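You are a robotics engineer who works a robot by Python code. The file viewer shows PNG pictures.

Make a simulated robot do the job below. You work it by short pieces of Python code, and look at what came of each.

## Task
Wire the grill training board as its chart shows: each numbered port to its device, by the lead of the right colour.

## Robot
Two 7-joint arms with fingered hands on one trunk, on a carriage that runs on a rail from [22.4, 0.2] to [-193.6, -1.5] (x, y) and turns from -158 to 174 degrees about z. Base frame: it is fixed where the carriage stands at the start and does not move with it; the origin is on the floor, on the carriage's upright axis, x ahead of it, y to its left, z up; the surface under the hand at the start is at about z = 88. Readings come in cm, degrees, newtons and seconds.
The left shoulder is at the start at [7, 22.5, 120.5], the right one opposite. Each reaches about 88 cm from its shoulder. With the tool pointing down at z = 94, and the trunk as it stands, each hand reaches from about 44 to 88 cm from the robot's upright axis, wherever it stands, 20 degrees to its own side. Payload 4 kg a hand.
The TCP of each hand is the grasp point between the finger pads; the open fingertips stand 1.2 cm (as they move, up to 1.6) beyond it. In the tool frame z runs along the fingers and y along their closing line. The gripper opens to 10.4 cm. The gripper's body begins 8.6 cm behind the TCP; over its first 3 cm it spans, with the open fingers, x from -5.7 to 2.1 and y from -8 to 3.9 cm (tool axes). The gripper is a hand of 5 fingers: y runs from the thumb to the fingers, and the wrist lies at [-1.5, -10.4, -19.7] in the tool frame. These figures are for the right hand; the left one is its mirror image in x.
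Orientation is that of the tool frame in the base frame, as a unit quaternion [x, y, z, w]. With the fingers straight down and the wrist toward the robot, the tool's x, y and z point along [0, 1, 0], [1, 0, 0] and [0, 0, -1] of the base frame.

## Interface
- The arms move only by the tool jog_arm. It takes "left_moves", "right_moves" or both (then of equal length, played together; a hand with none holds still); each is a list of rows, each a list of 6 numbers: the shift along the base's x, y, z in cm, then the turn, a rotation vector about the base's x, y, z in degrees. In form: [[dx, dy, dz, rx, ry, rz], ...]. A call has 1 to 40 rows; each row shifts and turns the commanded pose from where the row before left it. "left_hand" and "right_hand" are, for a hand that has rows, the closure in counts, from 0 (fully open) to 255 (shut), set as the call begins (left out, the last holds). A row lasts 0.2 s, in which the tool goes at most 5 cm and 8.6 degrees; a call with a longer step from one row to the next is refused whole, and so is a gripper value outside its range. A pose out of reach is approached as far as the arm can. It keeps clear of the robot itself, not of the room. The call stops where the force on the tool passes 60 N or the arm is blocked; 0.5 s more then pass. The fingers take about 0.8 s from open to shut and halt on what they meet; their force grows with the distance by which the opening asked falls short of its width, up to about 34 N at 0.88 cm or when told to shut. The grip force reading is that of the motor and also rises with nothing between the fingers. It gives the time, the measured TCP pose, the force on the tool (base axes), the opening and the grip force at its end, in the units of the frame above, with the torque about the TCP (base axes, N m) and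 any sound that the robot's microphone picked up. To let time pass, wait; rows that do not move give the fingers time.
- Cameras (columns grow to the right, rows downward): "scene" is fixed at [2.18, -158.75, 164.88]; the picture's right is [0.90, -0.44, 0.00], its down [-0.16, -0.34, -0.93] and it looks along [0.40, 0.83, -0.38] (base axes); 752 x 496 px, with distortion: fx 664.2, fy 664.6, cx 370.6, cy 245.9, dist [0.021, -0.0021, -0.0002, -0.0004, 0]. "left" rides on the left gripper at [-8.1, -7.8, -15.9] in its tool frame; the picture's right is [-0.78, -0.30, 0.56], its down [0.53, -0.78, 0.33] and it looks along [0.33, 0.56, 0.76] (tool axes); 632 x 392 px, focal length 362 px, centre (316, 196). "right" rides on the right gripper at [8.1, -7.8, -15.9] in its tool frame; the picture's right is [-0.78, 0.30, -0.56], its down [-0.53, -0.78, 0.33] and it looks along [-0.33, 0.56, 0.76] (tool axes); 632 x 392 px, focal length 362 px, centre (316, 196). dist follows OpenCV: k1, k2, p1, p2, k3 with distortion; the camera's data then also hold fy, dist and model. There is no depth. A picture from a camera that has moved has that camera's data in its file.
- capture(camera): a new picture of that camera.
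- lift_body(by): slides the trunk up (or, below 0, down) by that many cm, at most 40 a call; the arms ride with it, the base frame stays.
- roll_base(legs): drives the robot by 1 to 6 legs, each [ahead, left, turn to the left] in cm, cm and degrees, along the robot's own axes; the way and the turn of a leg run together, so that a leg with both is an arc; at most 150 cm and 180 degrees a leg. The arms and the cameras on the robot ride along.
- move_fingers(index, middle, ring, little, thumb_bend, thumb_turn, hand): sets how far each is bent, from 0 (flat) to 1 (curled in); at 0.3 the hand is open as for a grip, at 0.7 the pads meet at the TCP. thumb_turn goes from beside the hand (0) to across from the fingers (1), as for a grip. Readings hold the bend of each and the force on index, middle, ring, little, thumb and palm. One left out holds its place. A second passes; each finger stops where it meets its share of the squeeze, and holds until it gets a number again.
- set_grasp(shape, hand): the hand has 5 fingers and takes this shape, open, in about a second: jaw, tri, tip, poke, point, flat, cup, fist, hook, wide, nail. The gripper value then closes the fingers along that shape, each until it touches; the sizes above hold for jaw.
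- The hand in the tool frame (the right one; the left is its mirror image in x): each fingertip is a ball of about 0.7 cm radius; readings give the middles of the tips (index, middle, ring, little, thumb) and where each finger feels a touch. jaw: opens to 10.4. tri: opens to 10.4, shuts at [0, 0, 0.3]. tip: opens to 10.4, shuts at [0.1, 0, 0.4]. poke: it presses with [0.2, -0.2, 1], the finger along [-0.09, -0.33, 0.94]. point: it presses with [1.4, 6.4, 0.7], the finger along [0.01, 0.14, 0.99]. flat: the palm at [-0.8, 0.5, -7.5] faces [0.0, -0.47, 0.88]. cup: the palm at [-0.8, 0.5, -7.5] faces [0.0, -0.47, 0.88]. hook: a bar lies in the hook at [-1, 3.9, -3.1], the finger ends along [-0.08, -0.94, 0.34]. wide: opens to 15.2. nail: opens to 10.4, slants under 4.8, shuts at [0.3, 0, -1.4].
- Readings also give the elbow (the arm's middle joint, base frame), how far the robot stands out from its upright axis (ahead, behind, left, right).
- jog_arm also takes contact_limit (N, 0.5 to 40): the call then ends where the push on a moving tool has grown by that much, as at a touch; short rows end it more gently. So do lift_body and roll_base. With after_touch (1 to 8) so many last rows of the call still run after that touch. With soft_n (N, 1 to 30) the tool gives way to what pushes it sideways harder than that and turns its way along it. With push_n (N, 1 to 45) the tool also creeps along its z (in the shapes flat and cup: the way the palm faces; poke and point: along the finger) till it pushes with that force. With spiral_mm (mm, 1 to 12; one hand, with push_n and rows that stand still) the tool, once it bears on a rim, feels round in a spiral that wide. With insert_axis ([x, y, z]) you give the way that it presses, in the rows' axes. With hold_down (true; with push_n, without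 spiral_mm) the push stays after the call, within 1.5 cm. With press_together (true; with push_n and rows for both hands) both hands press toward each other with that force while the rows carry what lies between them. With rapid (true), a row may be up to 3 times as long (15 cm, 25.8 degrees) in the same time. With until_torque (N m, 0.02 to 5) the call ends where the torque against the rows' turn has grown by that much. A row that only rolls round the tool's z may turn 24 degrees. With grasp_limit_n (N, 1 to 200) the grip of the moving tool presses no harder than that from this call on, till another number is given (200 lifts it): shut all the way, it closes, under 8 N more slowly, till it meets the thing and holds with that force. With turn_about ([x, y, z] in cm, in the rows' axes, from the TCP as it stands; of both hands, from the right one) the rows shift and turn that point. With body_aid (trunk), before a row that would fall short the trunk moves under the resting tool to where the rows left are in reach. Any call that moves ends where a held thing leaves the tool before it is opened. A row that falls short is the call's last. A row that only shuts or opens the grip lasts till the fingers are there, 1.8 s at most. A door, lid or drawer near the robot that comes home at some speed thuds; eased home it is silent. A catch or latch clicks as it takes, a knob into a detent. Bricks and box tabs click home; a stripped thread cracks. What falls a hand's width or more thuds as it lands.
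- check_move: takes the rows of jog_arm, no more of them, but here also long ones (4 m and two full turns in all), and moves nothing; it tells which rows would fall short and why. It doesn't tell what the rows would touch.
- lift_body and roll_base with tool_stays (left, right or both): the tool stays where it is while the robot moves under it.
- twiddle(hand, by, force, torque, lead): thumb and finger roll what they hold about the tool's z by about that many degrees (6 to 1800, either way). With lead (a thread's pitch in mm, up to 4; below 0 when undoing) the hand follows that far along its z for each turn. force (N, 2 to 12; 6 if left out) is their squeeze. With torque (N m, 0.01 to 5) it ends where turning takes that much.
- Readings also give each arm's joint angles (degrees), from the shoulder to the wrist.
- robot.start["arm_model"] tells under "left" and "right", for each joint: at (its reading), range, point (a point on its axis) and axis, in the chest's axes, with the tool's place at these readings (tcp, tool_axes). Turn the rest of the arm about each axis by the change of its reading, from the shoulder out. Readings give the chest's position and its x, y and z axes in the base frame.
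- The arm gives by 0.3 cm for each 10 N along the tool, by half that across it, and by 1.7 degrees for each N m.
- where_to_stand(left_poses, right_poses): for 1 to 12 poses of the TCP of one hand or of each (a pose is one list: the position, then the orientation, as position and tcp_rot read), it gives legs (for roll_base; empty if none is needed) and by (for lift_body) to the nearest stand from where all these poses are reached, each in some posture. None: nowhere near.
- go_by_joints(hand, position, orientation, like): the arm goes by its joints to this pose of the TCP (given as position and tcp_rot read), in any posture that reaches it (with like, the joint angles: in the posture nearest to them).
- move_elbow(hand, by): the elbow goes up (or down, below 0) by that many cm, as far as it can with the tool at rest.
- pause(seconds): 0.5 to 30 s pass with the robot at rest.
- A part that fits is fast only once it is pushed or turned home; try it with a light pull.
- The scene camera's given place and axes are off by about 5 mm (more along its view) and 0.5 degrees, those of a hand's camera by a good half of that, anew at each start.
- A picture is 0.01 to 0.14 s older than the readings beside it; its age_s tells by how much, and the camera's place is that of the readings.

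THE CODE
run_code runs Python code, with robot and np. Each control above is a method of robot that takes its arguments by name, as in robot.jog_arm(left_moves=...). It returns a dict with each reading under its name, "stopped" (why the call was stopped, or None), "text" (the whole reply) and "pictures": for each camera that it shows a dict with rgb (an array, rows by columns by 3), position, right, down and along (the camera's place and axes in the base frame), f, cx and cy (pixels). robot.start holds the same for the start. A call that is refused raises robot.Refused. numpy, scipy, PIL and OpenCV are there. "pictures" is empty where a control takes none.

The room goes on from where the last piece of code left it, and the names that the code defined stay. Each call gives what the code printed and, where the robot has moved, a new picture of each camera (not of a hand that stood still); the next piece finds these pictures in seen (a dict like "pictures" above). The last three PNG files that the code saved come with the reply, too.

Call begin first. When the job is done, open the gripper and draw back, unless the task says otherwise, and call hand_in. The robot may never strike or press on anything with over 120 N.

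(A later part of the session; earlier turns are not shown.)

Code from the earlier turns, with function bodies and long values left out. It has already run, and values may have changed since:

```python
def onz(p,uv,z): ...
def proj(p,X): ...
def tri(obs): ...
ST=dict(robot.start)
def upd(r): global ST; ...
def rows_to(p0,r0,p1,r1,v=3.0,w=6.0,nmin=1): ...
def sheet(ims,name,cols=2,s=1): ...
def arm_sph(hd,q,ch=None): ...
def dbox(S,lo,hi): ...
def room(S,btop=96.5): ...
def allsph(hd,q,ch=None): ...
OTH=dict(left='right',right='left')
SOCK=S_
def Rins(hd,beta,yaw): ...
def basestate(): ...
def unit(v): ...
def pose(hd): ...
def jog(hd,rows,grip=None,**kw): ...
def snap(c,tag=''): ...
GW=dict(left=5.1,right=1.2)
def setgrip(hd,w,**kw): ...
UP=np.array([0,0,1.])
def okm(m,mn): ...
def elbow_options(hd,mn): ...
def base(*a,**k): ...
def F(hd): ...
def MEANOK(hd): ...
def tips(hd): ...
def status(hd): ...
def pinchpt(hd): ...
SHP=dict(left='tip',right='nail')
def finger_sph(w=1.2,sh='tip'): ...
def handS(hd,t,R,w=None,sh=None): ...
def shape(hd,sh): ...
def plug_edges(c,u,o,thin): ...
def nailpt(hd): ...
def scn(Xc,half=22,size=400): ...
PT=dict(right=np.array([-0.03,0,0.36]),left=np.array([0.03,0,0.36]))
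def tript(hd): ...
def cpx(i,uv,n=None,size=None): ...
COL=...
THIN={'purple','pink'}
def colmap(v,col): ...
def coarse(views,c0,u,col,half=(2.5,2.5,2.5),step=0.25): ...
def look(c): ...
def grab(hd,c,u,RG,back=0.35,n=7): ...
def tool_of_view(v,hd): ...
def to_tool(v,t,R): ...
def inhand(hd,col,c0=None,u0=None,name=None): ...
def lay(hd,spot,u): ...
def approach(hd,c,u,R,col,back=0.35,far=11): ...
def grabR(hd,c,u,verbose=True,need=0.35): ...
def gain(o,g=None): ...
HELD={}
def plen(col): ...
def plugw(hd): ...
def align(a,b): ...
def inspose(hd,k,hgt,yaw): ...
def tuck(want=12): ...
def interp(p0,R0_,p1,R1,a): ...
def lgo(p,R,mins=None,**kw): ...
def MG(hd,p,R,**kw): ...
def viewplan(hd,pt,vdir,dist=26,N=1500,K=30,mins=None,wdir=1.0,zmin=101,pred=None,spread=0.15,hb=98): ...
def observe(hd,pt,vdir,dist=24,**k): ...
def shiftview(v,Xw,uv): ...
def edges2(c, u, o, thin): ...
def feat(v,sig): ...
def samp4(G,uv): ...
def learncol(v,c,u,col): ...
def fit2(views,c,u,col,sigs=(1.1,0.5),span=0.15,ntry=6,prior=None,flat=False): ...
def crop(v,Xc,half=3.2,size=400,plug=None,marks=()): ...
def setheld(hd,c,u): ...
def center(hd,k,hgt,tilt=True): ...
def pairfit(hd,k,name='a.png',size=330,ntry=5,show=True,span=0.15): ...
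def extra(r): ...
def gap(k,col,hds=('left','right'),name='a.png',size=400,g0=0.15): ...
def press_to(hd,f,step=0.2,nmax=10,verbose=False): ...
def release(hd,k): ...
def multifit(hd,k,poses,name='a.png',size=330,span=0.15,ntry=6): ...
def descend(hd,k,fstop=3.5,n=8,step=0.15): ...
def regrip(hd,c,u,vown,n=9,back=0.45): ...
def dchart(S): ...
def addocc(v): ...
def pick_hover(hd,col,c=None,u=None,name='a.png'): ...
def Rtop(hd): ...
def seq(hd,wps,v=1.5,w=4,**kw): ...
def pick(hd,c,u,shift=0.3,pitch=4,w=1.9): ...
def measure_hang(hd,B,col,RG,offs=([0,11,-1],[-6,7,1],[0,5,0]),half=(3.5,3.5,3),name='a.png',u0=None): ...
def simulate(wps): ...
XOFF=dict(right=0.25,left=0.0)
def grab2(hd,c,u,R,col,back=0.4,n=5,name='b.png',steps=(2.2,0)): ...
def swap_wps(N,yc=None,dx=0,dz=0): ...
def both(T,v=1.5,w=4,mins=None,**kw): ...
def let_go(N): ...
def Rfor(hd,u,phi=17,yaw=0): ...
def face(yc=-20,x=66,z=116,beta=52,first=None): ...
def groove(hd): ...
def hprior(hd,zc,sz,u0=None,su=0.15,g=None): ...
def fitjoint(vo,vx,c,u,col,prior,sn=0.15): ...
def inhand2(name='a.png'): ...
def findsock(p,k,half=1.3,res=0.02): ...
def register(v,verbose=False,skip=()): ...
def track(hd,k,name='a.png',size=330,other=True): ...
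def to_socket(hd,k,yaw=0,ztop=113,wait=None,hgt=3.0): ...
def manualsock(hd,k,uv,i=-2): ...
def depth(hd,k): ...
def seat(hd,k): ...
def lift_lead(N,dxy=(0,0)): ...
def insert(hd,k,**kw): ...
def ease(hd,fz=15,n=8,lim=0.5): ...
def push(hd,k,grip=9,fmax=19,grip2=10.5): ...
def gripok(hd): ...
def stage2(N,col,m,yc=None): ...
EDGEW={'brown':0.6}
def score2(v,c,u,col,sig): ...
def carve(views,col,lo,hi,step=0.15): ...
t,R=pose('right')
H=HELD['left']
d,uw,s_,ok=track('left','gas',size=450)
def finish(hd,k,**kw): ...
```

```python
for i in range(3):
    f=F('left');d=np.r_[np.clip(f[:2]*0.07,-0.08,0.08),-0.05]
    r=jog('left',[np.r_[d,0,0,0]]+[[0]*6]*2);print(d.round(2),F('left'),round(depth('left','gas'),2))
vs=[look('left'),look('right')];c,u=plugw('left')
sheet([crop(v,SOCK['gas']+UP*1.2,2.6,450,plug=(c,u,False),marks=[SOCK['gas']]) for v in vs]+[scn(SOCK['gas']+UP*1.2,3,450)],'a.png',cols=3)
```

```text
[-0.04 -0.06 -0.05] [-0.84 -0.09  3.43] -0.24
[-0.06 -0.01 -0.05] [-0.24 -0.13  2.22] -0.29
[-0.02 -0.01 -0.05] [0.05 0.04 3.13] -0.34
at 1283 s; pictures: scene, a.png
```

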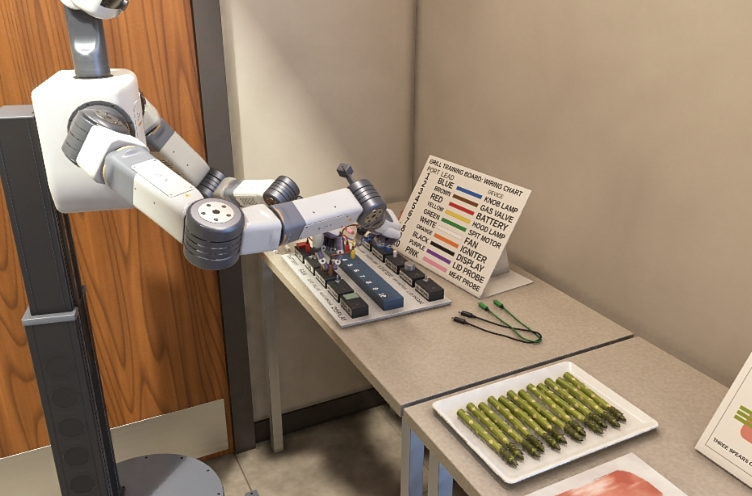

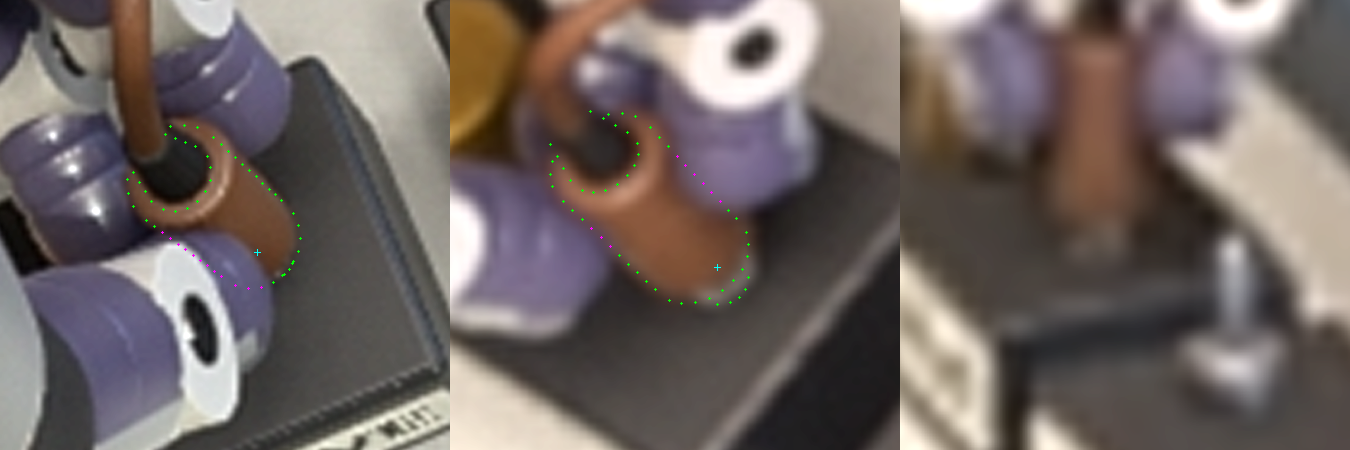

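```python
def push(hd,k,grip=9,fmax=19,grip2=10.5,recenter=True,rimz=-0.27):
    if recenter:center(hd,k,0.25)
    log=[];z0=depth(hd,k);cmd=0;firm=0;full=plen(HELD[hd]['col'])-1.3;res='?';f=F(hd);lat=np.zeros(2);nrim=0
    for i in range(34):
        st=0.15 if f[2]<8 else (0.1 if f[2]<12.5 else 0.06)
        dxy=np.zeros(2)
        if firm and f[2]>3.5: dxy=np.clip(np.where(abs(f[:2])>0.5,f[:2],0)*0.06,-0.1,0.1)
        elif not firm and f[2]>1.3: dxy=np.clip(f[:2]*0.07,-0.08,0.08);st=0.05 if f[2]>2.2 else 0.1
        if np.linalg.norm(lat+dxy)>0.7:dxy*=0
        lat+=dxy
        r=jog(hd,[[dxy[0],dxy[1],-st,0,0,0]]+[[0]*6]*2);cmd+=st;f=F(hd);dz=z0-cmd;log.append('%.2f:%.1f(%.1f,%.1f)'%(dz,f[2],f[0],f[1]))
        if any('snap' in e or 'click' in e for e in extra(r)): res='snap';break
        if r['stopped'] or extra(r): res='event %s'%extra(r);break
        if not firm and f[2]>2.2:
            if f[2]>3.6+max(0,rimz-dz)*8: res='rim';break
            if dz<rimz-0.05: jog(hd,[[0]*6]*2,255,grasp_limit_n=grip);firm=1;f=F(hd)
        if firm==1 and f[2]>6.5 and dz<-0.6 and grip2>grip:
            r=jog(hd,[[0]*6]*2,255,grasp_limit_n=grip2);firm=2;f=F(hd)
            if any('snap' in e or 'click' in e for e in extra(r)): res='snap';break
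        if f[2]>fmax: res='force';break
        if dz<-(full+1.1): res='slip';break
    print('push',hd,k,res,' '.join(log),'lat',lat);status(hd);return res
print(finish('left','gas',recenter=False))
```

```text
push left gas slip -0.39:3.5(0.5,0.0) -0.54:5.0(0.2,-0.4) -0.69:7.3(-0.3,-0.4) -0.84:8.4(-0.2,-0.8) -0.94:8.4(-0.4,-0.3) -1.04:10.3(-1.0,0.2) -1.14:11.4(-0.5,0.5) -1.24:11.4(-0.2,0.3) -1.34:11.7(-0.3,0.2) -1.44:12.1(-0.9,-0.6) -1.54:12.6(0.0,0.9) -1.60:12.4(-0.5,0.8) -1.70:12.3(-0.9,0.2) -1.80:12.3(-1.2,0.4) -1.90:12.9(-0.7,0.8) -1.96:12.9(-0.1,0.5) -2.02:12.2(-0.0,-0.4) -2.12:11.7(-0.9,-0.7) lat [-0.35  0.03]
left p [ 61.09 -12.94  93.51] F [-0.95 -0.65 11.74] w 0.2 gf 10.1 ff [9.4, 0.0, 0.0, 0.1, 10.4, 0.0] tips [-1.08, 1.05, 0.5] [0.06, -0.65, 0.23] touch [[-0.85, 0.78, 0.47], -, -, -, [0.05, -0.01, 0.19]] []
   [-0.05 -0.03 -0.06] [-0.17  0.54 11.6 ] [9.3, 6.9, 0.0, 0.0, 9.9, 0.0] []
   [-0.01  0.03 -0.06] [-0.12 -0.42 12.31] [9.9, 6.1, 0.0, 0.0, 9.6, 0.0] []
   [-0.01 -0.02 -0.06] [-0.24 -0.91 12.01] [9.9, 6.3, 0.0, 0.0, 9.6, 0.0] []
   [-0.01 -0.05 -0.06] [ 0.05  0.24 12.32] [9.9, 7.5, 0.0, 0.0, 9.4, 0.0] []
   [ 0.    0.01 -0.06] [-0.69  0.99 11.1 ] [10.5, 7.9, 0.0, 0.0, 9.6, 0.0] []
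no
at 1301 s; pictures: scene, left
```

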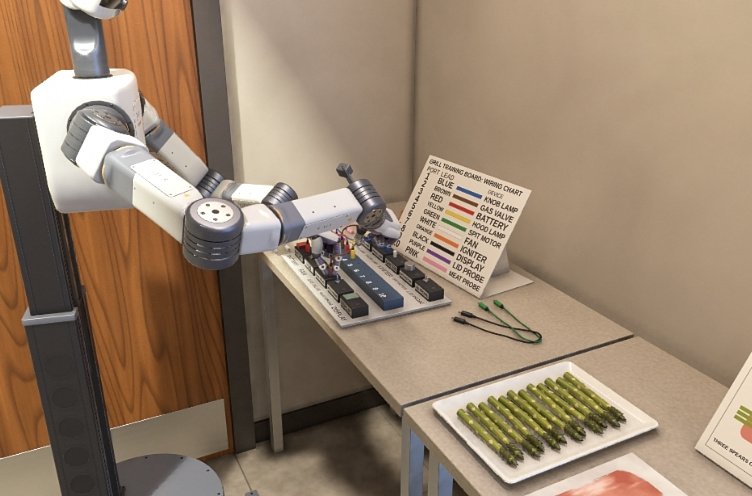

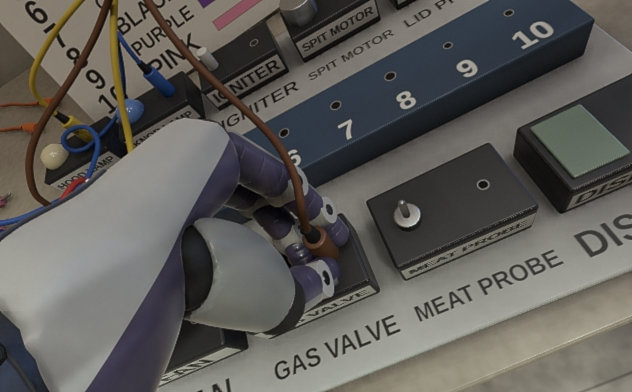

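```python
def reopen(hd,k):
    col=HELD[hd]['col'];s_=press_to(hd,0,0.25);setgrip(hd,2.6,grasp_limit_n=5);s_+=extra(jog(hd,[[0]*6]*3))
    vs=[look(hd),look(OTH[hd])];vs=[v for v in vs if 10<proj(v,SOCK[k])[0]<622 and 10<proj(v,SOCK[k])[1]<382]
    pr=lambda c,u:(np.linalg.norm((c+u*(c[2]-SOCK[k][2])/-u[2]-SOCK[k])[:2])/0.08)**2+(np.linalg.norm(u[:2])/0.08)**2
    c,u,sc=fit2(vs,SOCK[k]+UP*1.75,-UP,col,prior=pr);print('standing',c-SOCK[k],u,sc,s_)
    sheet([crop(v,SOCK[k]+UP*1.5,3,400,plug=(c,u,col in THIN),marks=[SOCK[k]]) for v in vs]+[scn(SOCK[k]+UP*1.5,3,400)],'a.png',cols=3)
    return c,u,vs[0]
def repush(hd,k,c,u,v,n=12,back=0.55,fmax=19,travel=1.35):
    regrip(hd,c,u,v,n=n,back=back);f=F(hd);lat=np.zeros(2);cmd=0;log=[];res='no'
    while cmd<travel:
        st=0.15 if f[2]<8 else (0.1 if f[2]<12.5 else 0.06);dxy=np.clip(np.where(abs(f[:2])>0.5,f[:2],0)*0.06,-0.1,0.1)
        if np.linalg.norm(lat+dxy)>0.6:dxy*=0
        lat+=dxy;r=jog(hd,[[dxy[0],dxy[1],-st,0,0,0]]+[[0]*6]*2);cmd+=st;f=F(hd);log.append('%.2f:%.1f(%.1f,%.1f)'%(cmd,f[2],f[0],f[1]))
        if any('snap' in e for e in extra(r)): res='snap';break
        if r['stopped'] or extra(r) or f[2]>fmax: res='stop %s'%extra(r);break
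    print('repush',res,' '.join(log),lat);status(hd)
    if res=='snap':
        g,ims=seat(hd,k); sheet(ims,'b.png',cols=2)
    return res
q=reopen('left','gas')
```

```text
standing [ 0.03 -0.09  1.52] [-0.03  0.04 -1.  ] [43, 42] []
at 1309 s; pictures: scene, left, a.png
```

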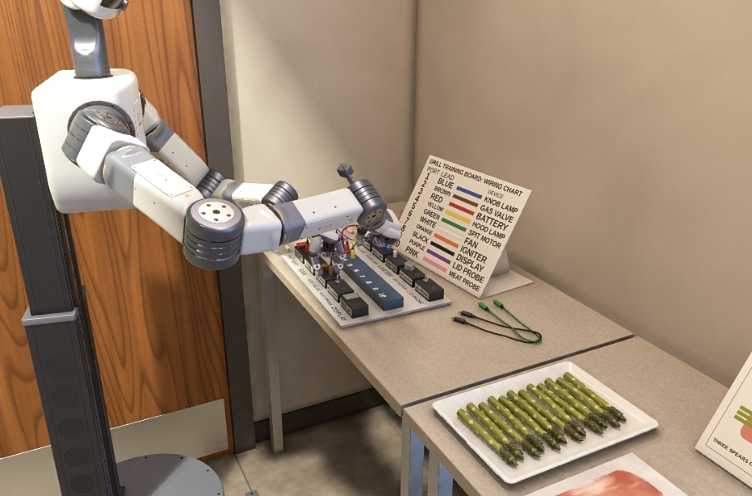

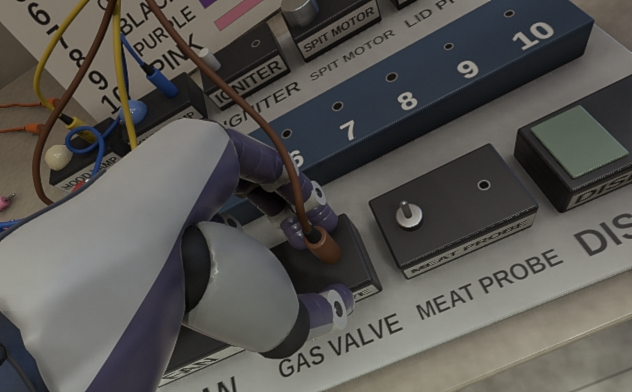

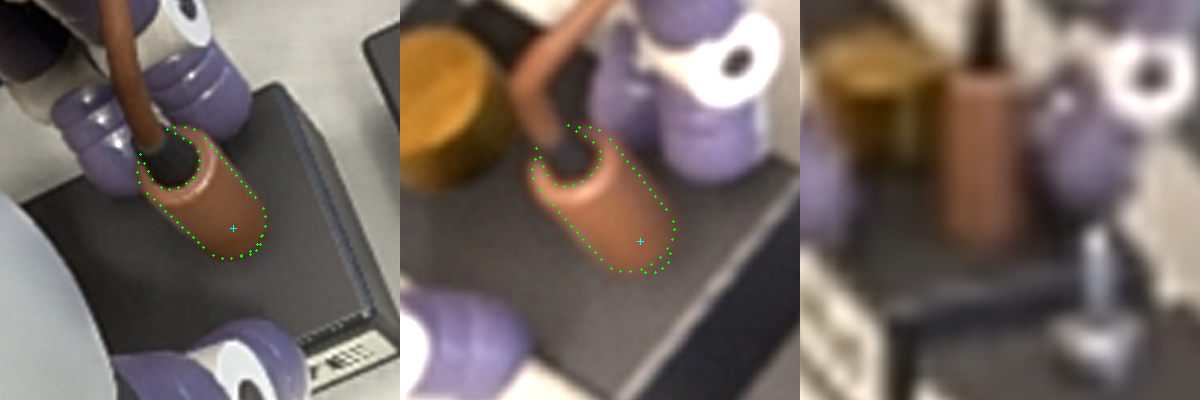

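```python
print(repush('left','gas',*q,n=11))
```

```text
regrip shift [ 0.6  -0.26  0.84]
left p [ 61.62 -13.23  94.5 ] F [ 0.8  -0.39  0.44] w 0.15 gf 11.0 ff [4.9, 7.8, 0.0, 0.0, 10.0, 0.1] tips [-0.89, 0.37, 0.42] [-0.02, -0.96, 0.34] touch [[-0.39, 0.3, 0.31], [0.59, 0.64, 0.9], -, -, [0.11, -0.43, 0.29]] []
repush snap 0.15:1.5(-0.4,-0.9) 0.30:3.5(0.4,-0.9) 0.45:7.2(-0.2,-0.0) 0.60:8.6(-0.6,0.6) 0.70:9.0(-0.6,0.8) [ 0.01 -0.07]
left p [ 61.61 -13.26  93.85] F [-0.59  0.81  9.01] w 0.17 gf 10.7 ff [5.4, 8.2, 0.0, 0.0, 12.1, 0.1] tips [-0.87, 0.22, 0.41] [-0.02, -0.96, 0.34] touch [[-0.38, 0.26, 0.21], [0.66, 0.55, 0.75], -, -, [0.05, -0.48, 0.3]] ['heard: snap']
seated at [-0.78  0.15 13.6 ] []
left p [61.6  -9.7  98.84] F [-0.6 -0.2 -0.4] w 2.72 gf 0.1 ff [0.0, 0.0, 0.0, 0.0, 0.0, 0.0] tips [-0.87, 1.99, 0.41] [-0.05, -2.1, 0.4] touch None []
sounds []
gap gas 0.04 per view [ 0.12 -0.04] [39. 43.]
snap
at 1330 s; pictures: scene, left, b.png
```

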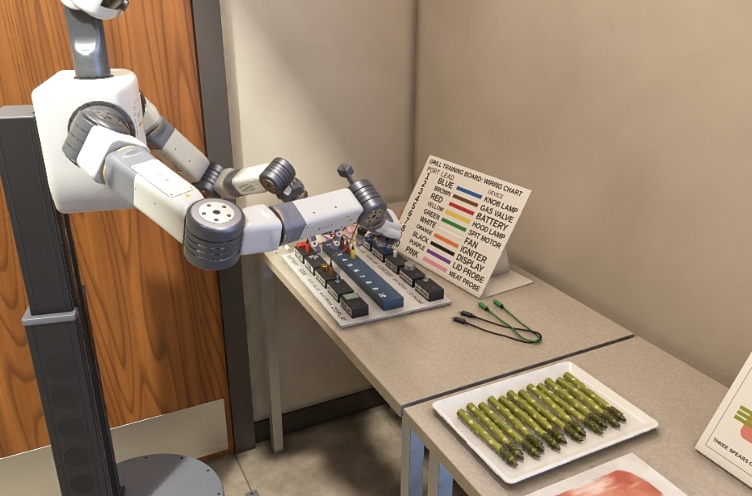

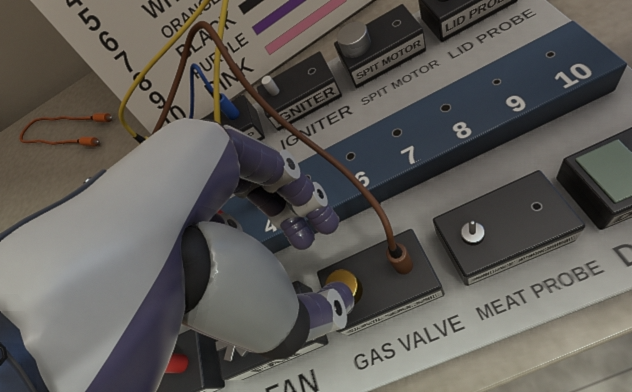

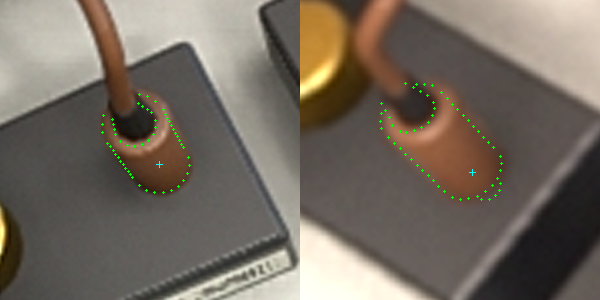

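```python
t,R=pose('left'); print(MG('left',t+[-3,0,8],R,mins=dict(board=-3),contact_limit=4), MG('left',t+[-4,3,16],R,contact_limit=4))
print(MG('right',[62,-30,116],Rins('right',25,10)))
print(base(6,-5,None,order='hx')); tuck(14)
print(MG('left',[58,12,110],Rins('left',10,0)))
N,T,col='left','right','white'
m=pick_hover(N,col)
print(ST['left_joint angles'], room(arm_sph('left',np.array(ST['left_joint angles']))[0]))
```

```text
True True
True
True
True
plug white [56.31 17.58 88.5 ] [-0.02 -1.    0.  ] [46]
[-2.7, 14.4, -3.0, 123.5, 6.0, -83.1, 14.6] {'wall': np.float64(5.553552328021844), 'back': np.float64(65.20036388953983), 'table': np.float64(19.25679872227532), 'board': np.float64(16.399460135343283), 'chart': np.float64(44.841540922022624)}
at 1356 s; pictures: scene, right, left, a.png
```

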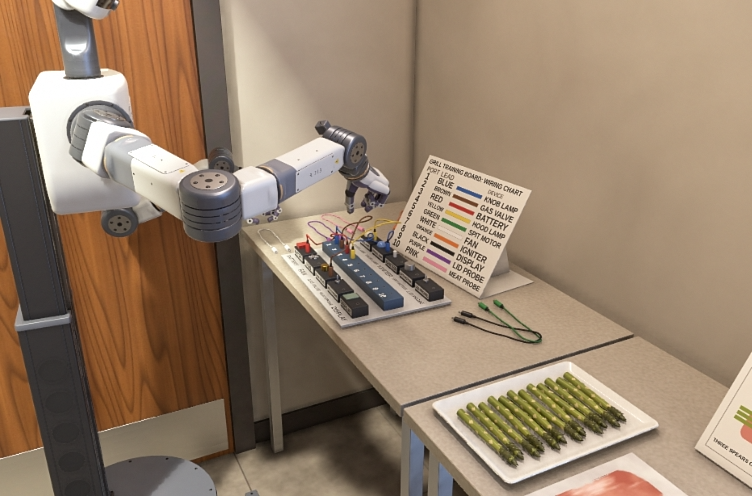

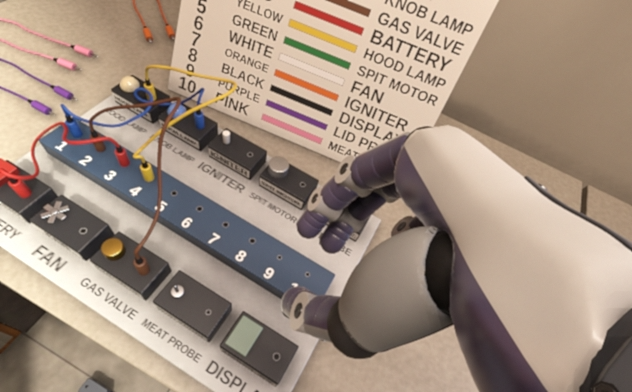

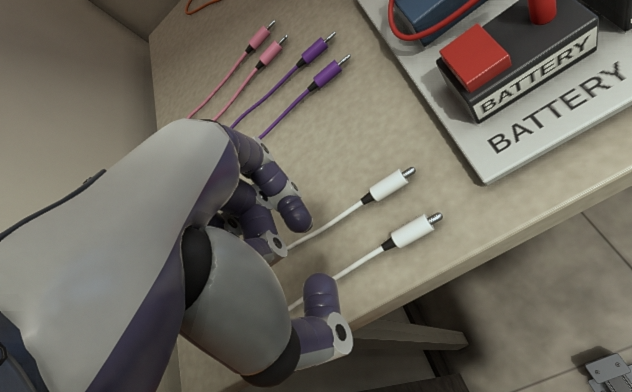

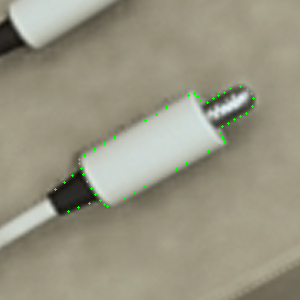

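```python
ok=pick(N,m[0],m[1]); print(ok)
if ok:
    ok=lift_lead(N,(7,0)); status(N); print(ok)
```

```text
STOPPED: stopped in row 11 (left hand): the force on the tool changed by as much as was asked; the commanded pose now lies on the row's line, as far along as the tool got
nail tips z [88.93 88.76]
left p [56.28 17.76 88.37] F [-0.04  0.15 -0.1 ] w 0.75 gf 4.6 ff [4.1, 0.1, 0.0, 0.1, 4.0, 0.0] tips [-0.27, 1.06, -1.43] [-0.22, -1.41, -1.57] touch [[-0.33, 0.44, -1.34], -, -, -, [-0.36, -0.66, -1.37]] []
True
left p [ 63.24  17.82 133.02] F [0.6 0.2 0. ] w 0.66 gf 4.8 ff [4.9, 0.0, 0.1, 0.1, 5.0, 0.0] tips [-0.36, 0.9, -1.44] [-0.18, -1.43, -1.43] touch [[-0.2, 0.44, -1.18], -, -, -, [-0.29, -0.73, -1.42]] []
True
at 1373 s; pictures: scene, left
```

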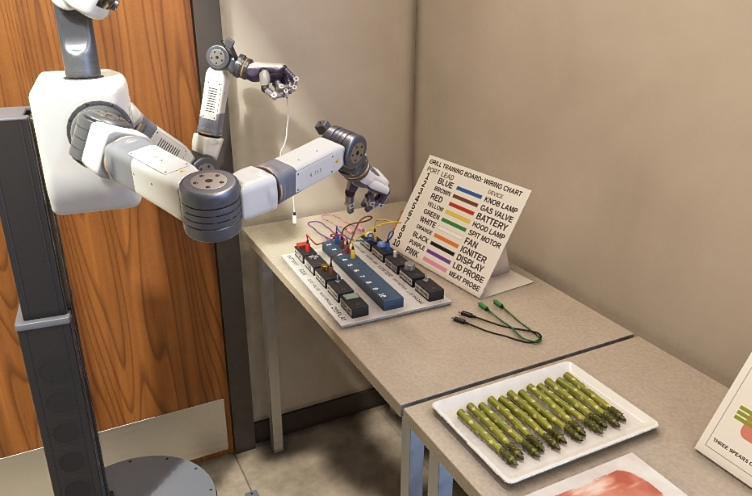

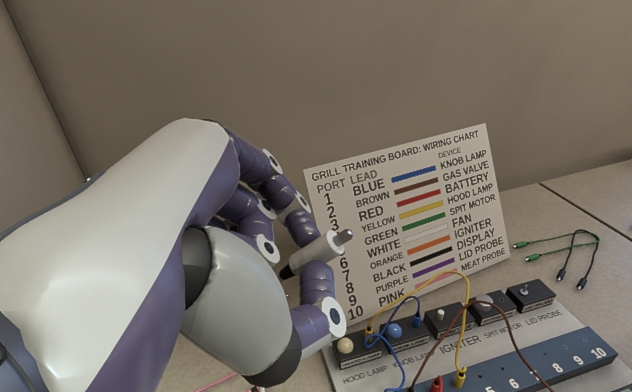

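```python
print(base(None,None,141,stay=None))
print(MG(T,[63,-36,116],Rins(T,20,0)))
print(MG(N,[62,14,150],Rtop(N),v=1.5), MG(N,[62,-4,150],Rtop(N),v=1.5),MG(N,[64,-20,149],Rtop(N),v=1.5))
print(base(8,-12,None,order='hx'))
upd(robot.pause(seconds=10))
if SHP[T]!='tri':shape(T,'tri')
setgrip(T,3.6,grasp_limit_n=5)
m=measure_hang(T,pose(N)[0]+[1.2,4.2,-38.3],col,Rins(T,20,0))
```

```text
True
True
STOPPED: stopped in row 8 (left hand): the arm was blocked (forearm on something outside); the commanded pose is now the measured one
  go err left [ 0.16  0.23 -1.83] 0.4
False True True
True
hang white coarse 1.65 -> [ 64.79 -16.03 111.74] [ 0.42  0.06 -0.9 ] [9, 18, 31] from upper [  0.53   3.86 -37.2 ]
at 1408 s; hardest press of base, trunk or arm so far: 46 N; pictures: scene, right, left, a.png
```

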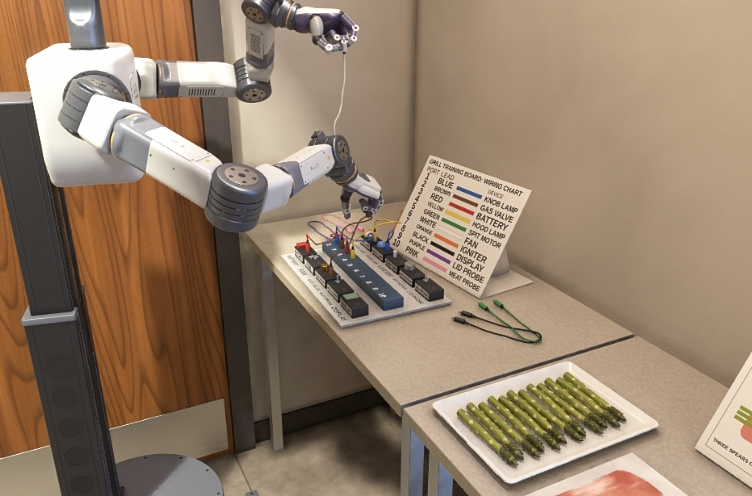

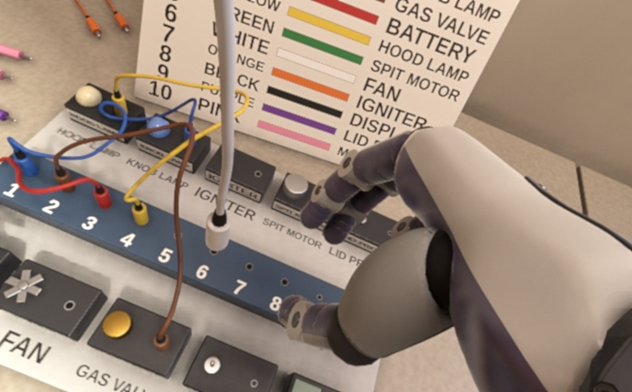

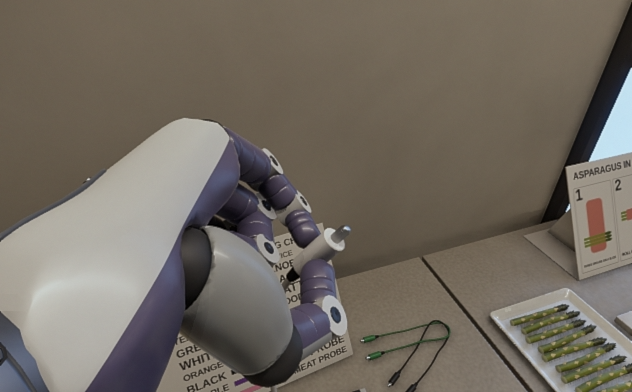

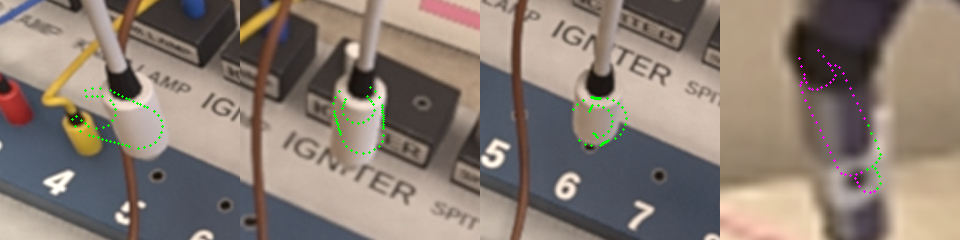

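```python
v=look('scene')
for nm,px in (('frame L foot',(233,455)),('frame R foot',(256,449)),('baseboard a',(284,441)),('baseboard b',(380,407)),('door foot',(150,480)),('door foot2',(225,456))):
    print(nm,onz(v,np.array(px,float),0).round(1))
import PIL.Image as I
im=I.fromarray(v['rgb'][330:496,100:400]).resize((1200,664),I.BICUBIC);im.save('a.png')
```

```text
frame L foot [43.3 41.2  0. ]
frame R foot [51.9 40.7  0. ]
baseboard a [62.8 40.5  0. ]
baseboard b [105.1  43.5   0. ]
door foot [13.8 41.3  0. ]
door foot2 [40.5 42.   0. ]
at 1408 s; hardest press of base, trunk or arm so far: 46 N; pictures: a.png
```

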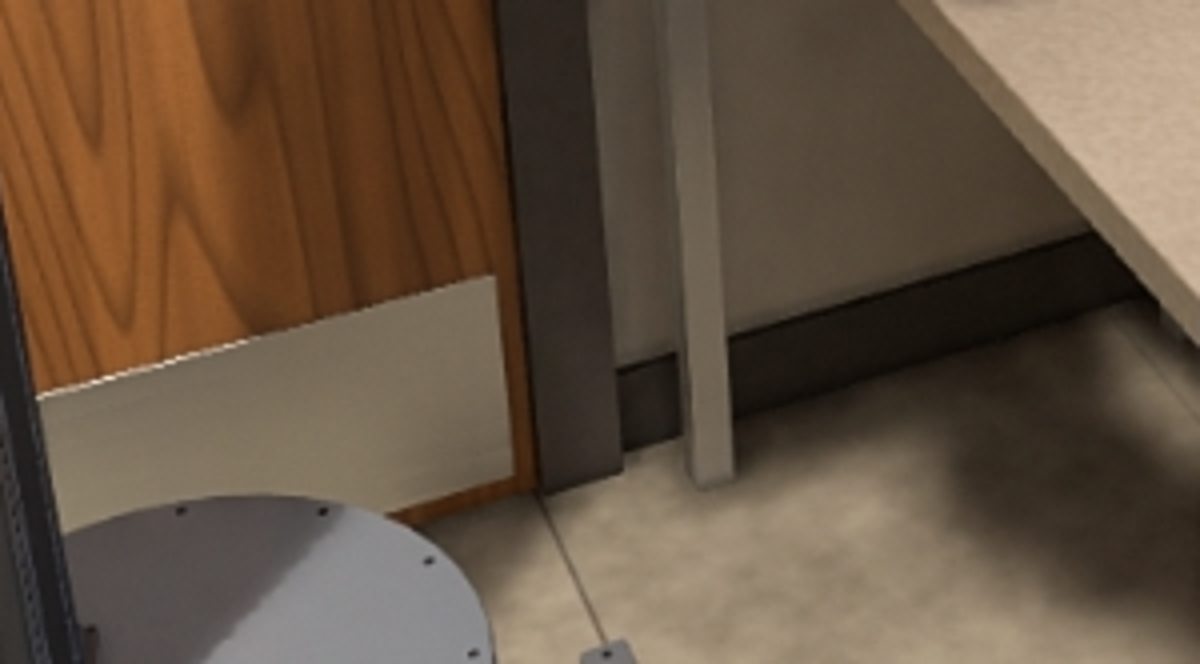

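```python
def room(S,btop=96.5):
    w=min(np.min(44-S[:,1]-S[:,3]),dbox(S,[-100,40.2,0],[53,60,250]).min())
    return dict(wall=w,back=np.min(117-S[:,0]-S[:,3]),table=dbox(S,[53,-200,0],[117,43,88.2]).min(),board=dbox(S,[57,-31,88],[86,11,btop]).min(),chart=dchart(S).min())
def wallnow(): return round(float(room(allsph('left',ST['left_joint angles']))['wall']),1)
def go(hd,p=None,R=None,v=3.0,w=6.0,grip=None,**kw):
    p0,r0=pose(hd)
    p=p0 if p is None else np.array(p,float); R=r0 if R is None else R
    rows=rows_to(p0,r0,p,R,v,w);i=0
    while i<len(rows):
        n=40
        if hd=='left' and len(rows)>3:
            wn=wallnow();n=2 if wn<6 else (4 if wn<11 else 8)
        r=jog(hd,rows[i:i+n],grip,**kw);i+=n
        if r['stopped']: break
        if hd=='left' and i<len(rows) and n<40 and wallnow()<3.5 and wallnow()<wn:
            tuck(10)
            if wallnow()<2.5: print('GUARD: wall',wallnow());r=dict(r);r['stopped']='guard';break
    p1,r1=pose(hd)
    e=np.linalg.norm(p1-p); ea=np.degrees((r1*R.inv()).magnitude())
    if e>0.4 or ea>1.5: print('  go err',hd,p1-p,round(ea,1))
    return r
print(wallnow(),ST['left_joint angles'],basestate(),COL['white'])
upd(robot.pause(seconds=3))
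vs=[]
B=np.array([65,-15.8,111.]);RG=Rins(T,20,0)
for off in ([0,-11,-1],[-6,-7,1],[0,-5,0]):
    MG(T,B-RG.apply(PT[T])+off,RG,mins=dict(board=0),v=2);upd(robot.pause(seconds=0.5));vs.append(look(T))
sheet([crop(v,B,3,400,plug=(B,-UP,False)) for v in vs],'a.png',cols=3)
```

```text
14.0 [83.4, 10.7, -49.7, 103.7, 32.1, -89.3, 87.4] [  7.89 -11.76 140.73] (225, 222, 215)
at 1417 s; hardest press of base, trunk or arm so far: 46 N; pictures: scene, right, a.png
```

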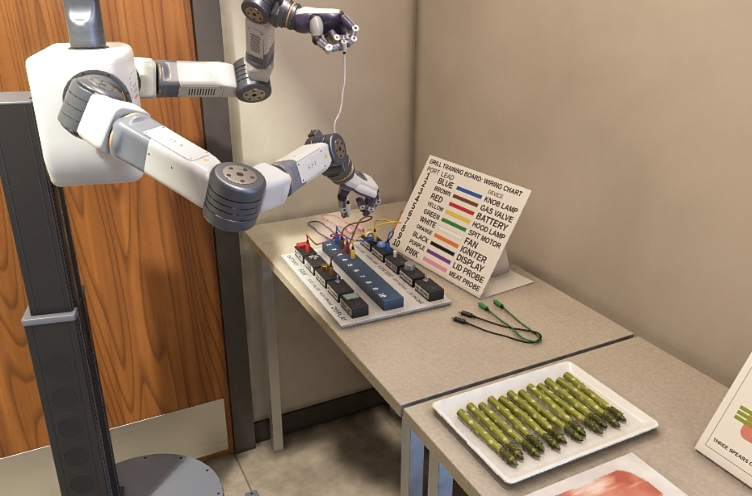

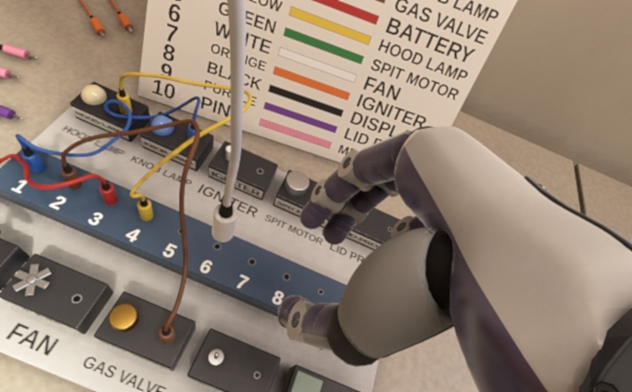

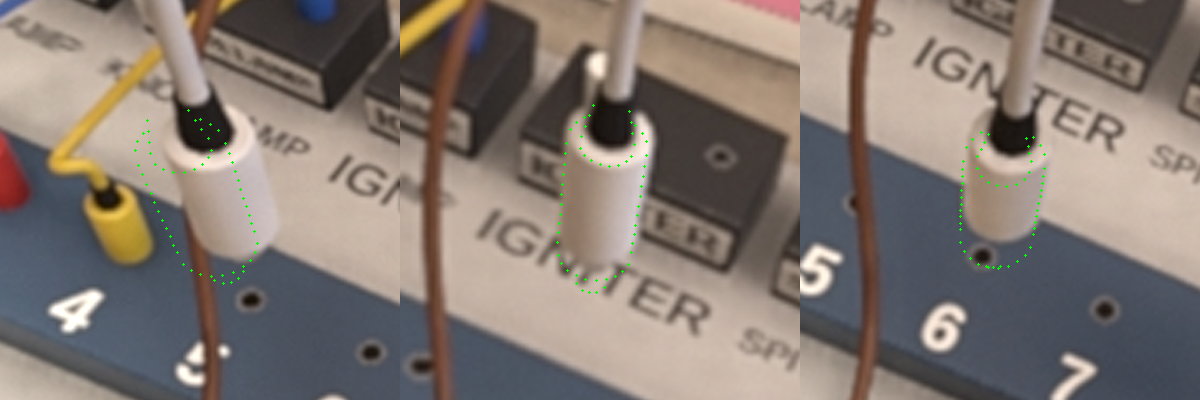

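```python
obs=[cpx(i,uv) for i,uv in zip((-3,-2,-1),((205,125),(212,122),(213,132)))]
print([o[1] for o in obs])
try:
    Pn=tri(obs)
except Exception as e: print(e)
print(Pn)
```

```text
[(np.float64(112.83299077620119), np.float64(150.10618990701371)), (np.float64(236.574084471026), np.float64(127.00636957801817)), (np.float64(225.56551410894136), np.float64(210.84488975662114))]
(array([ 65.67, -15.64, 111.97]), [0.02, 0.03, 0.03])
at 1417 s; hardest press of base, trunk or arm so far: 46 N; pictures: none, as the robot has not moved
```

```python
EDGEW['white']=0.5
c0=Pn[0]-UP*1.55
pr=lambda c,u:(np.linalg.norm(c-u*1.55-Pn[0])/0.12)**2+(np.linalg.norm(u[:2])/0.15)**2
c,u,per=fit2(vs,c0,-UP,'white',prior=pr);print(c,u,per)
sheet([crop(v,c,3,400,plug=(c,u,False)) for v in vs],'a.png',cols=3)
```

```text
[ 65.66 -15.62 110.48] [-0.05 -0.02 -1.  ] [34, 36, 35]
at 1417 s; hardest press of base, trunk or arm so far: 46 N; pictures: a.png
```

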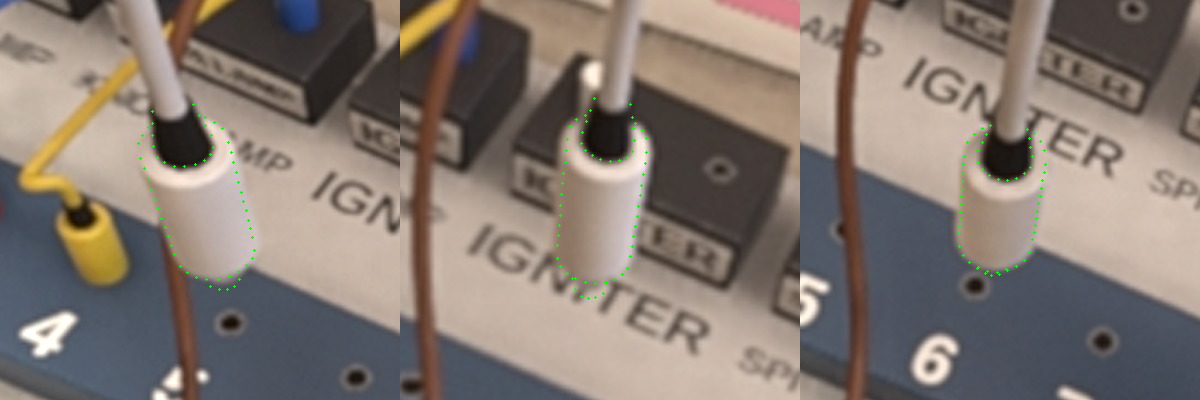

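```python
def grab2(hd,c,u,R,col,back=0.4,n=5,name='b.png',steps=(2.2,0),smin=22):
    sg=1 if hd=='right' else -1;th=col in THIN;side=unit(R.apply([-sg,0,0])*[1,1,0.3]);ims=[]
    tgt=lambda c,u:c-u*back-R.apply(PT[hd]+[XOFF[hd]*sg,-0.1,0])
    for d in steps:
        if not MG(hd,tgt(c,u)+side*d,R,mins=dict(board=0,other=1),v=1.2 if d else 0.7):return False
    for it in range(3):
        upd(robot.pause(seconds=0.5));v=addocc(snap(hd));c0,u0=c,u
        c1,_=coarse([v],c,u,col,(0.8,0.8,0),0.1)
        pr=lambda cc,uu:((cc[2]-c0[2])/0.04)**2+(np.linalg.norm(uu-u0)/0.06)**2+(np.linalg.norm(cc-c0)/0.4)**2
        c,u,s_=max([fit2([v],cs,u0,col,span=0.08,ntry=3,prior=pr) for cs in(c0,c1)],key=lambda a:a[2][0]-pr(a[0],a[1]));e=tgt(c,u)-pose(hd)[0];print(' pre-close offset',e,s_)
        ims=[crop(v,c,2.8,260,plug=(c,u,th))]
        if s_[0]<smin: sheet(ims,name,cols=1);return False
        if np.linalg.norm(e)<0.07:break
        go(hd,tgt(c,u),R,v=0.5)
        if np.linalg.norm(e)<0.35:break
    jog(hd,[[0]*6]*2,255,grasp_limit_n=n);GW[hd]=0.7;jog(hd,[[0]*6]*10);status(hd);print('   mid',ST[hd+'_fingertips'][1])
    ims.append(crop(snap(hd),c,2.8,260));jog(hd,[[0]*6]*2,255,grasp_limit_n=4)
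    HELD[hd]=dict(col=col,c=np.array([0,-0.1,0.36+back]),u=unit([-0.1*sg,-0.05,1]))
    sheet(ims,name,cols=2);return gripok(hd)
XOFF['left']=0.03
print(grab2(T,c,u,Rfor(T,u),col))
tuck(14); simulate(swap_wps(N))
```

```text
pre-close offset [-0.04 -0.01 -0.01] [45]
right p [ 65.81 -15.94 111.18] F [-0.13  0.04 -0.05] w 0.23 gf 5.1 ff [4.0, 2.8, 0.0, 0.1, 5.1, 0.0] tips [0.91, 0.96, 0.5] [-0.01, -0.94, 0.24] touch [[0.49, 0.68, 0.44], [-0.48, 0.47, 0.81], -, -, [0.16, -0.4, 0.3]] []
   mid [-0.89, 0.72, 0.36]
True
  left [  77.   29.  -53.  115.   59. -101.   58.] {'wall': 3.2, 'back': 50.0, 'table': 39.0, 'board': 34.0, 'chart': 44.4, 'err': 0.0}
  right [ 67.  40. -68.  93.  61. -58.  45.] {'wall': 53.1, 'back': 44.8, 'table': 22.1, 'board': 13.8, 'chart': 30.8, 'err': 0.0}
  hands [np.float64(9.9), np.float64(5.2), np.float64(5.4), np.float64(10.6)]
  left [  76.   21.  -93.  118.   21. -104.   42.] {'wall': 3.8, 'back': 51.6, 'table': 26.3, 'board': 18.0, 'chart': 37.0, 'err': 0.0}
  right [ 79.  39. -65.  90.  70. -71.  41.] {'wall': 59.1, 'back': 43.8, 'table': 28.3, 'board': 20.0, 'chart': 32.9, 'err': 0.0}
  hands [np.float64(9.0), np.float64(10.9), np.float64(13.8), np.float64(15.8)]
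  left [  75.   -5. -100.   86.   15. -101.   39.] {'wall': 13.1, 'back': 52.5, 'table': 22.8, 'board': 14.5, 'chart': 35.1, 'err': 0.0}
  right [ 96.  33. -61.  92.  76. -89.  49.] {'wall': 53.9, 'back': 44.7, 'table': 40.3, 'board': 32.0, 'chart': 38.6, 'err': 0.0}
  hands [np.float64(12.9), np.float64(12.6), np.float64(14.7), np.float64(17.7)]
at 1424 s; hardest press of base, trunk or arm so far: 46 N; pictures: scene, right, b.png
```

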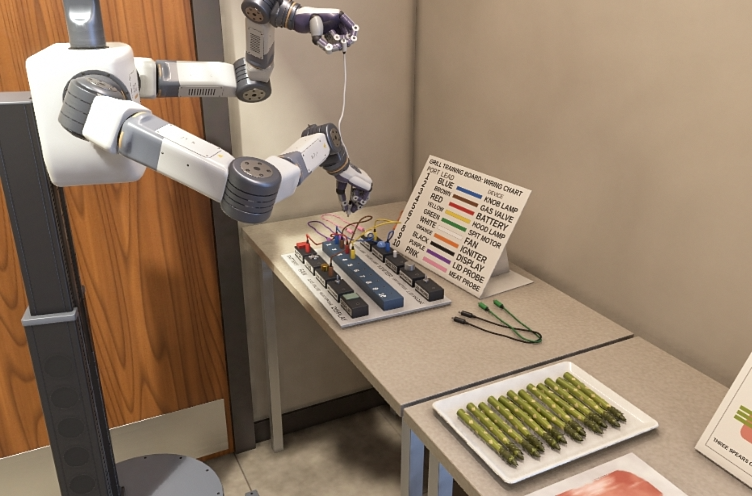

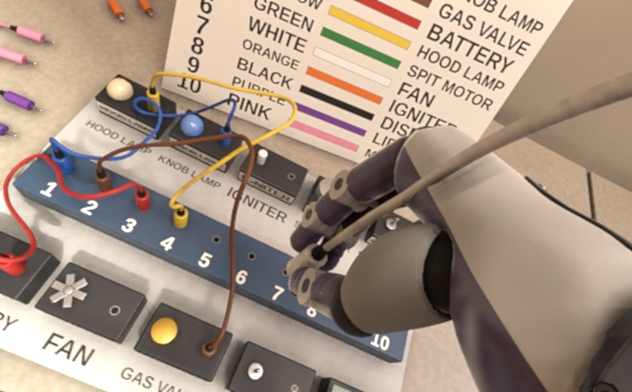

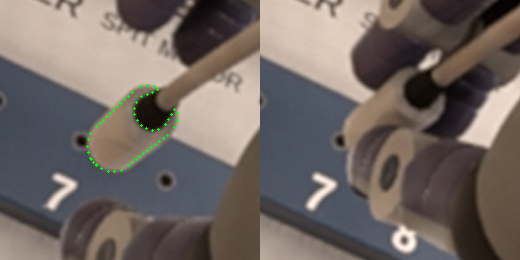

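```python
tuck(20); print(wallnow()); simulate(swap_wps(N,yc=-30))
```

```text
15.9
  left [  70.   10.  -44.  106.   42. -111.   51.] {'wall': 13.8, 'back': 50.0, 'table': 34.3, 'board': 27.1, 'chart': 45.2, 'err': 0.0}
  right [ 68.  46. -68.  89.  70. -55.  34.] {'wall': 54.1, 'back': 44.8, 'table': 21.6, 'board': 13.3, 'chart': 30.8, 'err': 0.0}
  hands [np.float64(9.7), np.float64(5.0), np.float64(5.2), np.float64(10.6)]
  left [  70.    9.  -86.  106.   15. -106.   35.] {'wall': 13.8, 'back': 51.6, 'table': 26.3, 'board': 18.0, 'chart': 37.8, 'err': 0.0}
  right [ 80.  45. -64.  85.  77. -68.  31.] {'wall': 66.1, 'back': 43.8, 'table': 28.3, 'board': 20.0, 'chart': 33.7, 'err': 0.0}
  hands [np.float64(8.7), np.float64(10.2), np.float64(13.7), np.float64(15.8)]
  left [ 70. -16. -94.  69.   9. -97.  32.] {'wall': 15.5, 'back': 52.5, 'table': 22.8, 'board': 14.5, 'chart': 35.9, 'err': 0.0}
  right [ 96.  41. -62.  90.  80. -86.  40.] {'wall': 60.9, 'back': 44.7, 'table': 40.3, 'board': 32.0, 'chart': 39.4, 'err': 0.0}
  hands [np.float64(12.8), np.float64(12.6), np.float64(14.8), np.float64(17.3)]
at 1425 s; hardest press of base, trunk or arm so far: 46 N; pictures: scene
```

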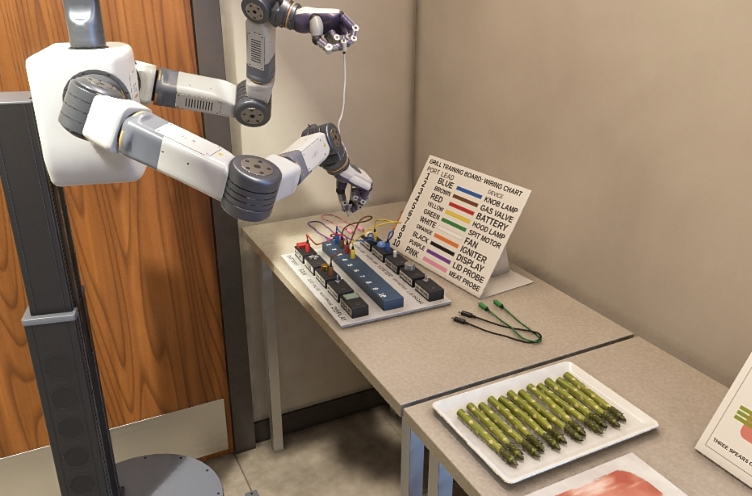

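```python
def swap_rest(N,yc):
    T=OTH[N]
    for W in swap_wps(N,yc=yc):
        if not both(W):return None
        print('wall',wallnow())
    status(T);status(N)
    if not gripok(T):return None
    a=let_go(N)
    if a is None:return None
    upd(robot.pause(seconds=6))
    return a[0]*0.4+(pose(T)[0]+[-1.5,-5*(1 if N=='right' else -1),-31.5])*0.6,unit(a[1]*0.4-UP*0.6)
def hang_views(hd,B,offs=([0,11,-1],[-6,7,1],[0,5,0])):
    sg=1 if hd=='left' else -1;vs=[];RG=Rins(hd,20,0)
    for off in offs:
        if not MG(hd,B-RG.apply(PT[hd])+[off[0],off[1]*sg,off[2]],RG,mins=dict(board=0),v=2):return None
        upd(robot.pause(seconds=0.5));vs.append(look(hd))
    sheet([crop(v,B,4,400) for v in vs],'a.png',cols=3);return vs
a=swap_rest(N,-28); print(a)
if a is not None: vs=hang_views(N,a[0])
```

```text
wall 8.3
wall 14.0
wall 18.2
right p [ 64.37 -25.95 142.95] F [-0.1  0.3 -0.1] w 0.34 gf 3.9 ff [4.0, 3.3, 0.1, 0.1, 4.2, 0.1] tips [0.94, 1.02, 0.36] [-0.01, -0.94, 0.24] touch [[0.43, 0.71, 0.43], [-0.4, 0.48, 0.63], -, -, [0.08, -0.42, 0.26]] []
left p [ 62.01 -23.09 113.45] F [0.6 0.  0.1] w 0.56 gf 5.4 ff [4.0, 0.0, 0.0, 0.0, 3.9, 0.0] tips [-0.22, 0.96, -1.31] [-0.16, -1.24, -1.52] touch [[-0.23, 0.36, -1.14], -, -, -, [-0.16, -0.69, -1.18]] []
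right p [ 67.35 -35.01 142.92] F [-0.16  0.09 -0.38] w 0.33 gf 4.1 ff [3.9, 3.1, 0.0, 0.0, 4.3, 0.2] tips [0.87, 0.93, 0.46] [-0.01, -1.02, 0.3] touch [[0.54, 0.74, 0.39], [-0.41, 0.51, 0.61], -, -, [0.05, -0.42, 0.34]] []
(array([ 65.14, -31.21, 112.46]), array([-0.17, -0.17, -0.97]))
at 1462 s; hardest press of base, trunk or arm so far: 46 N; pictures: scene, right, left, a.png
```

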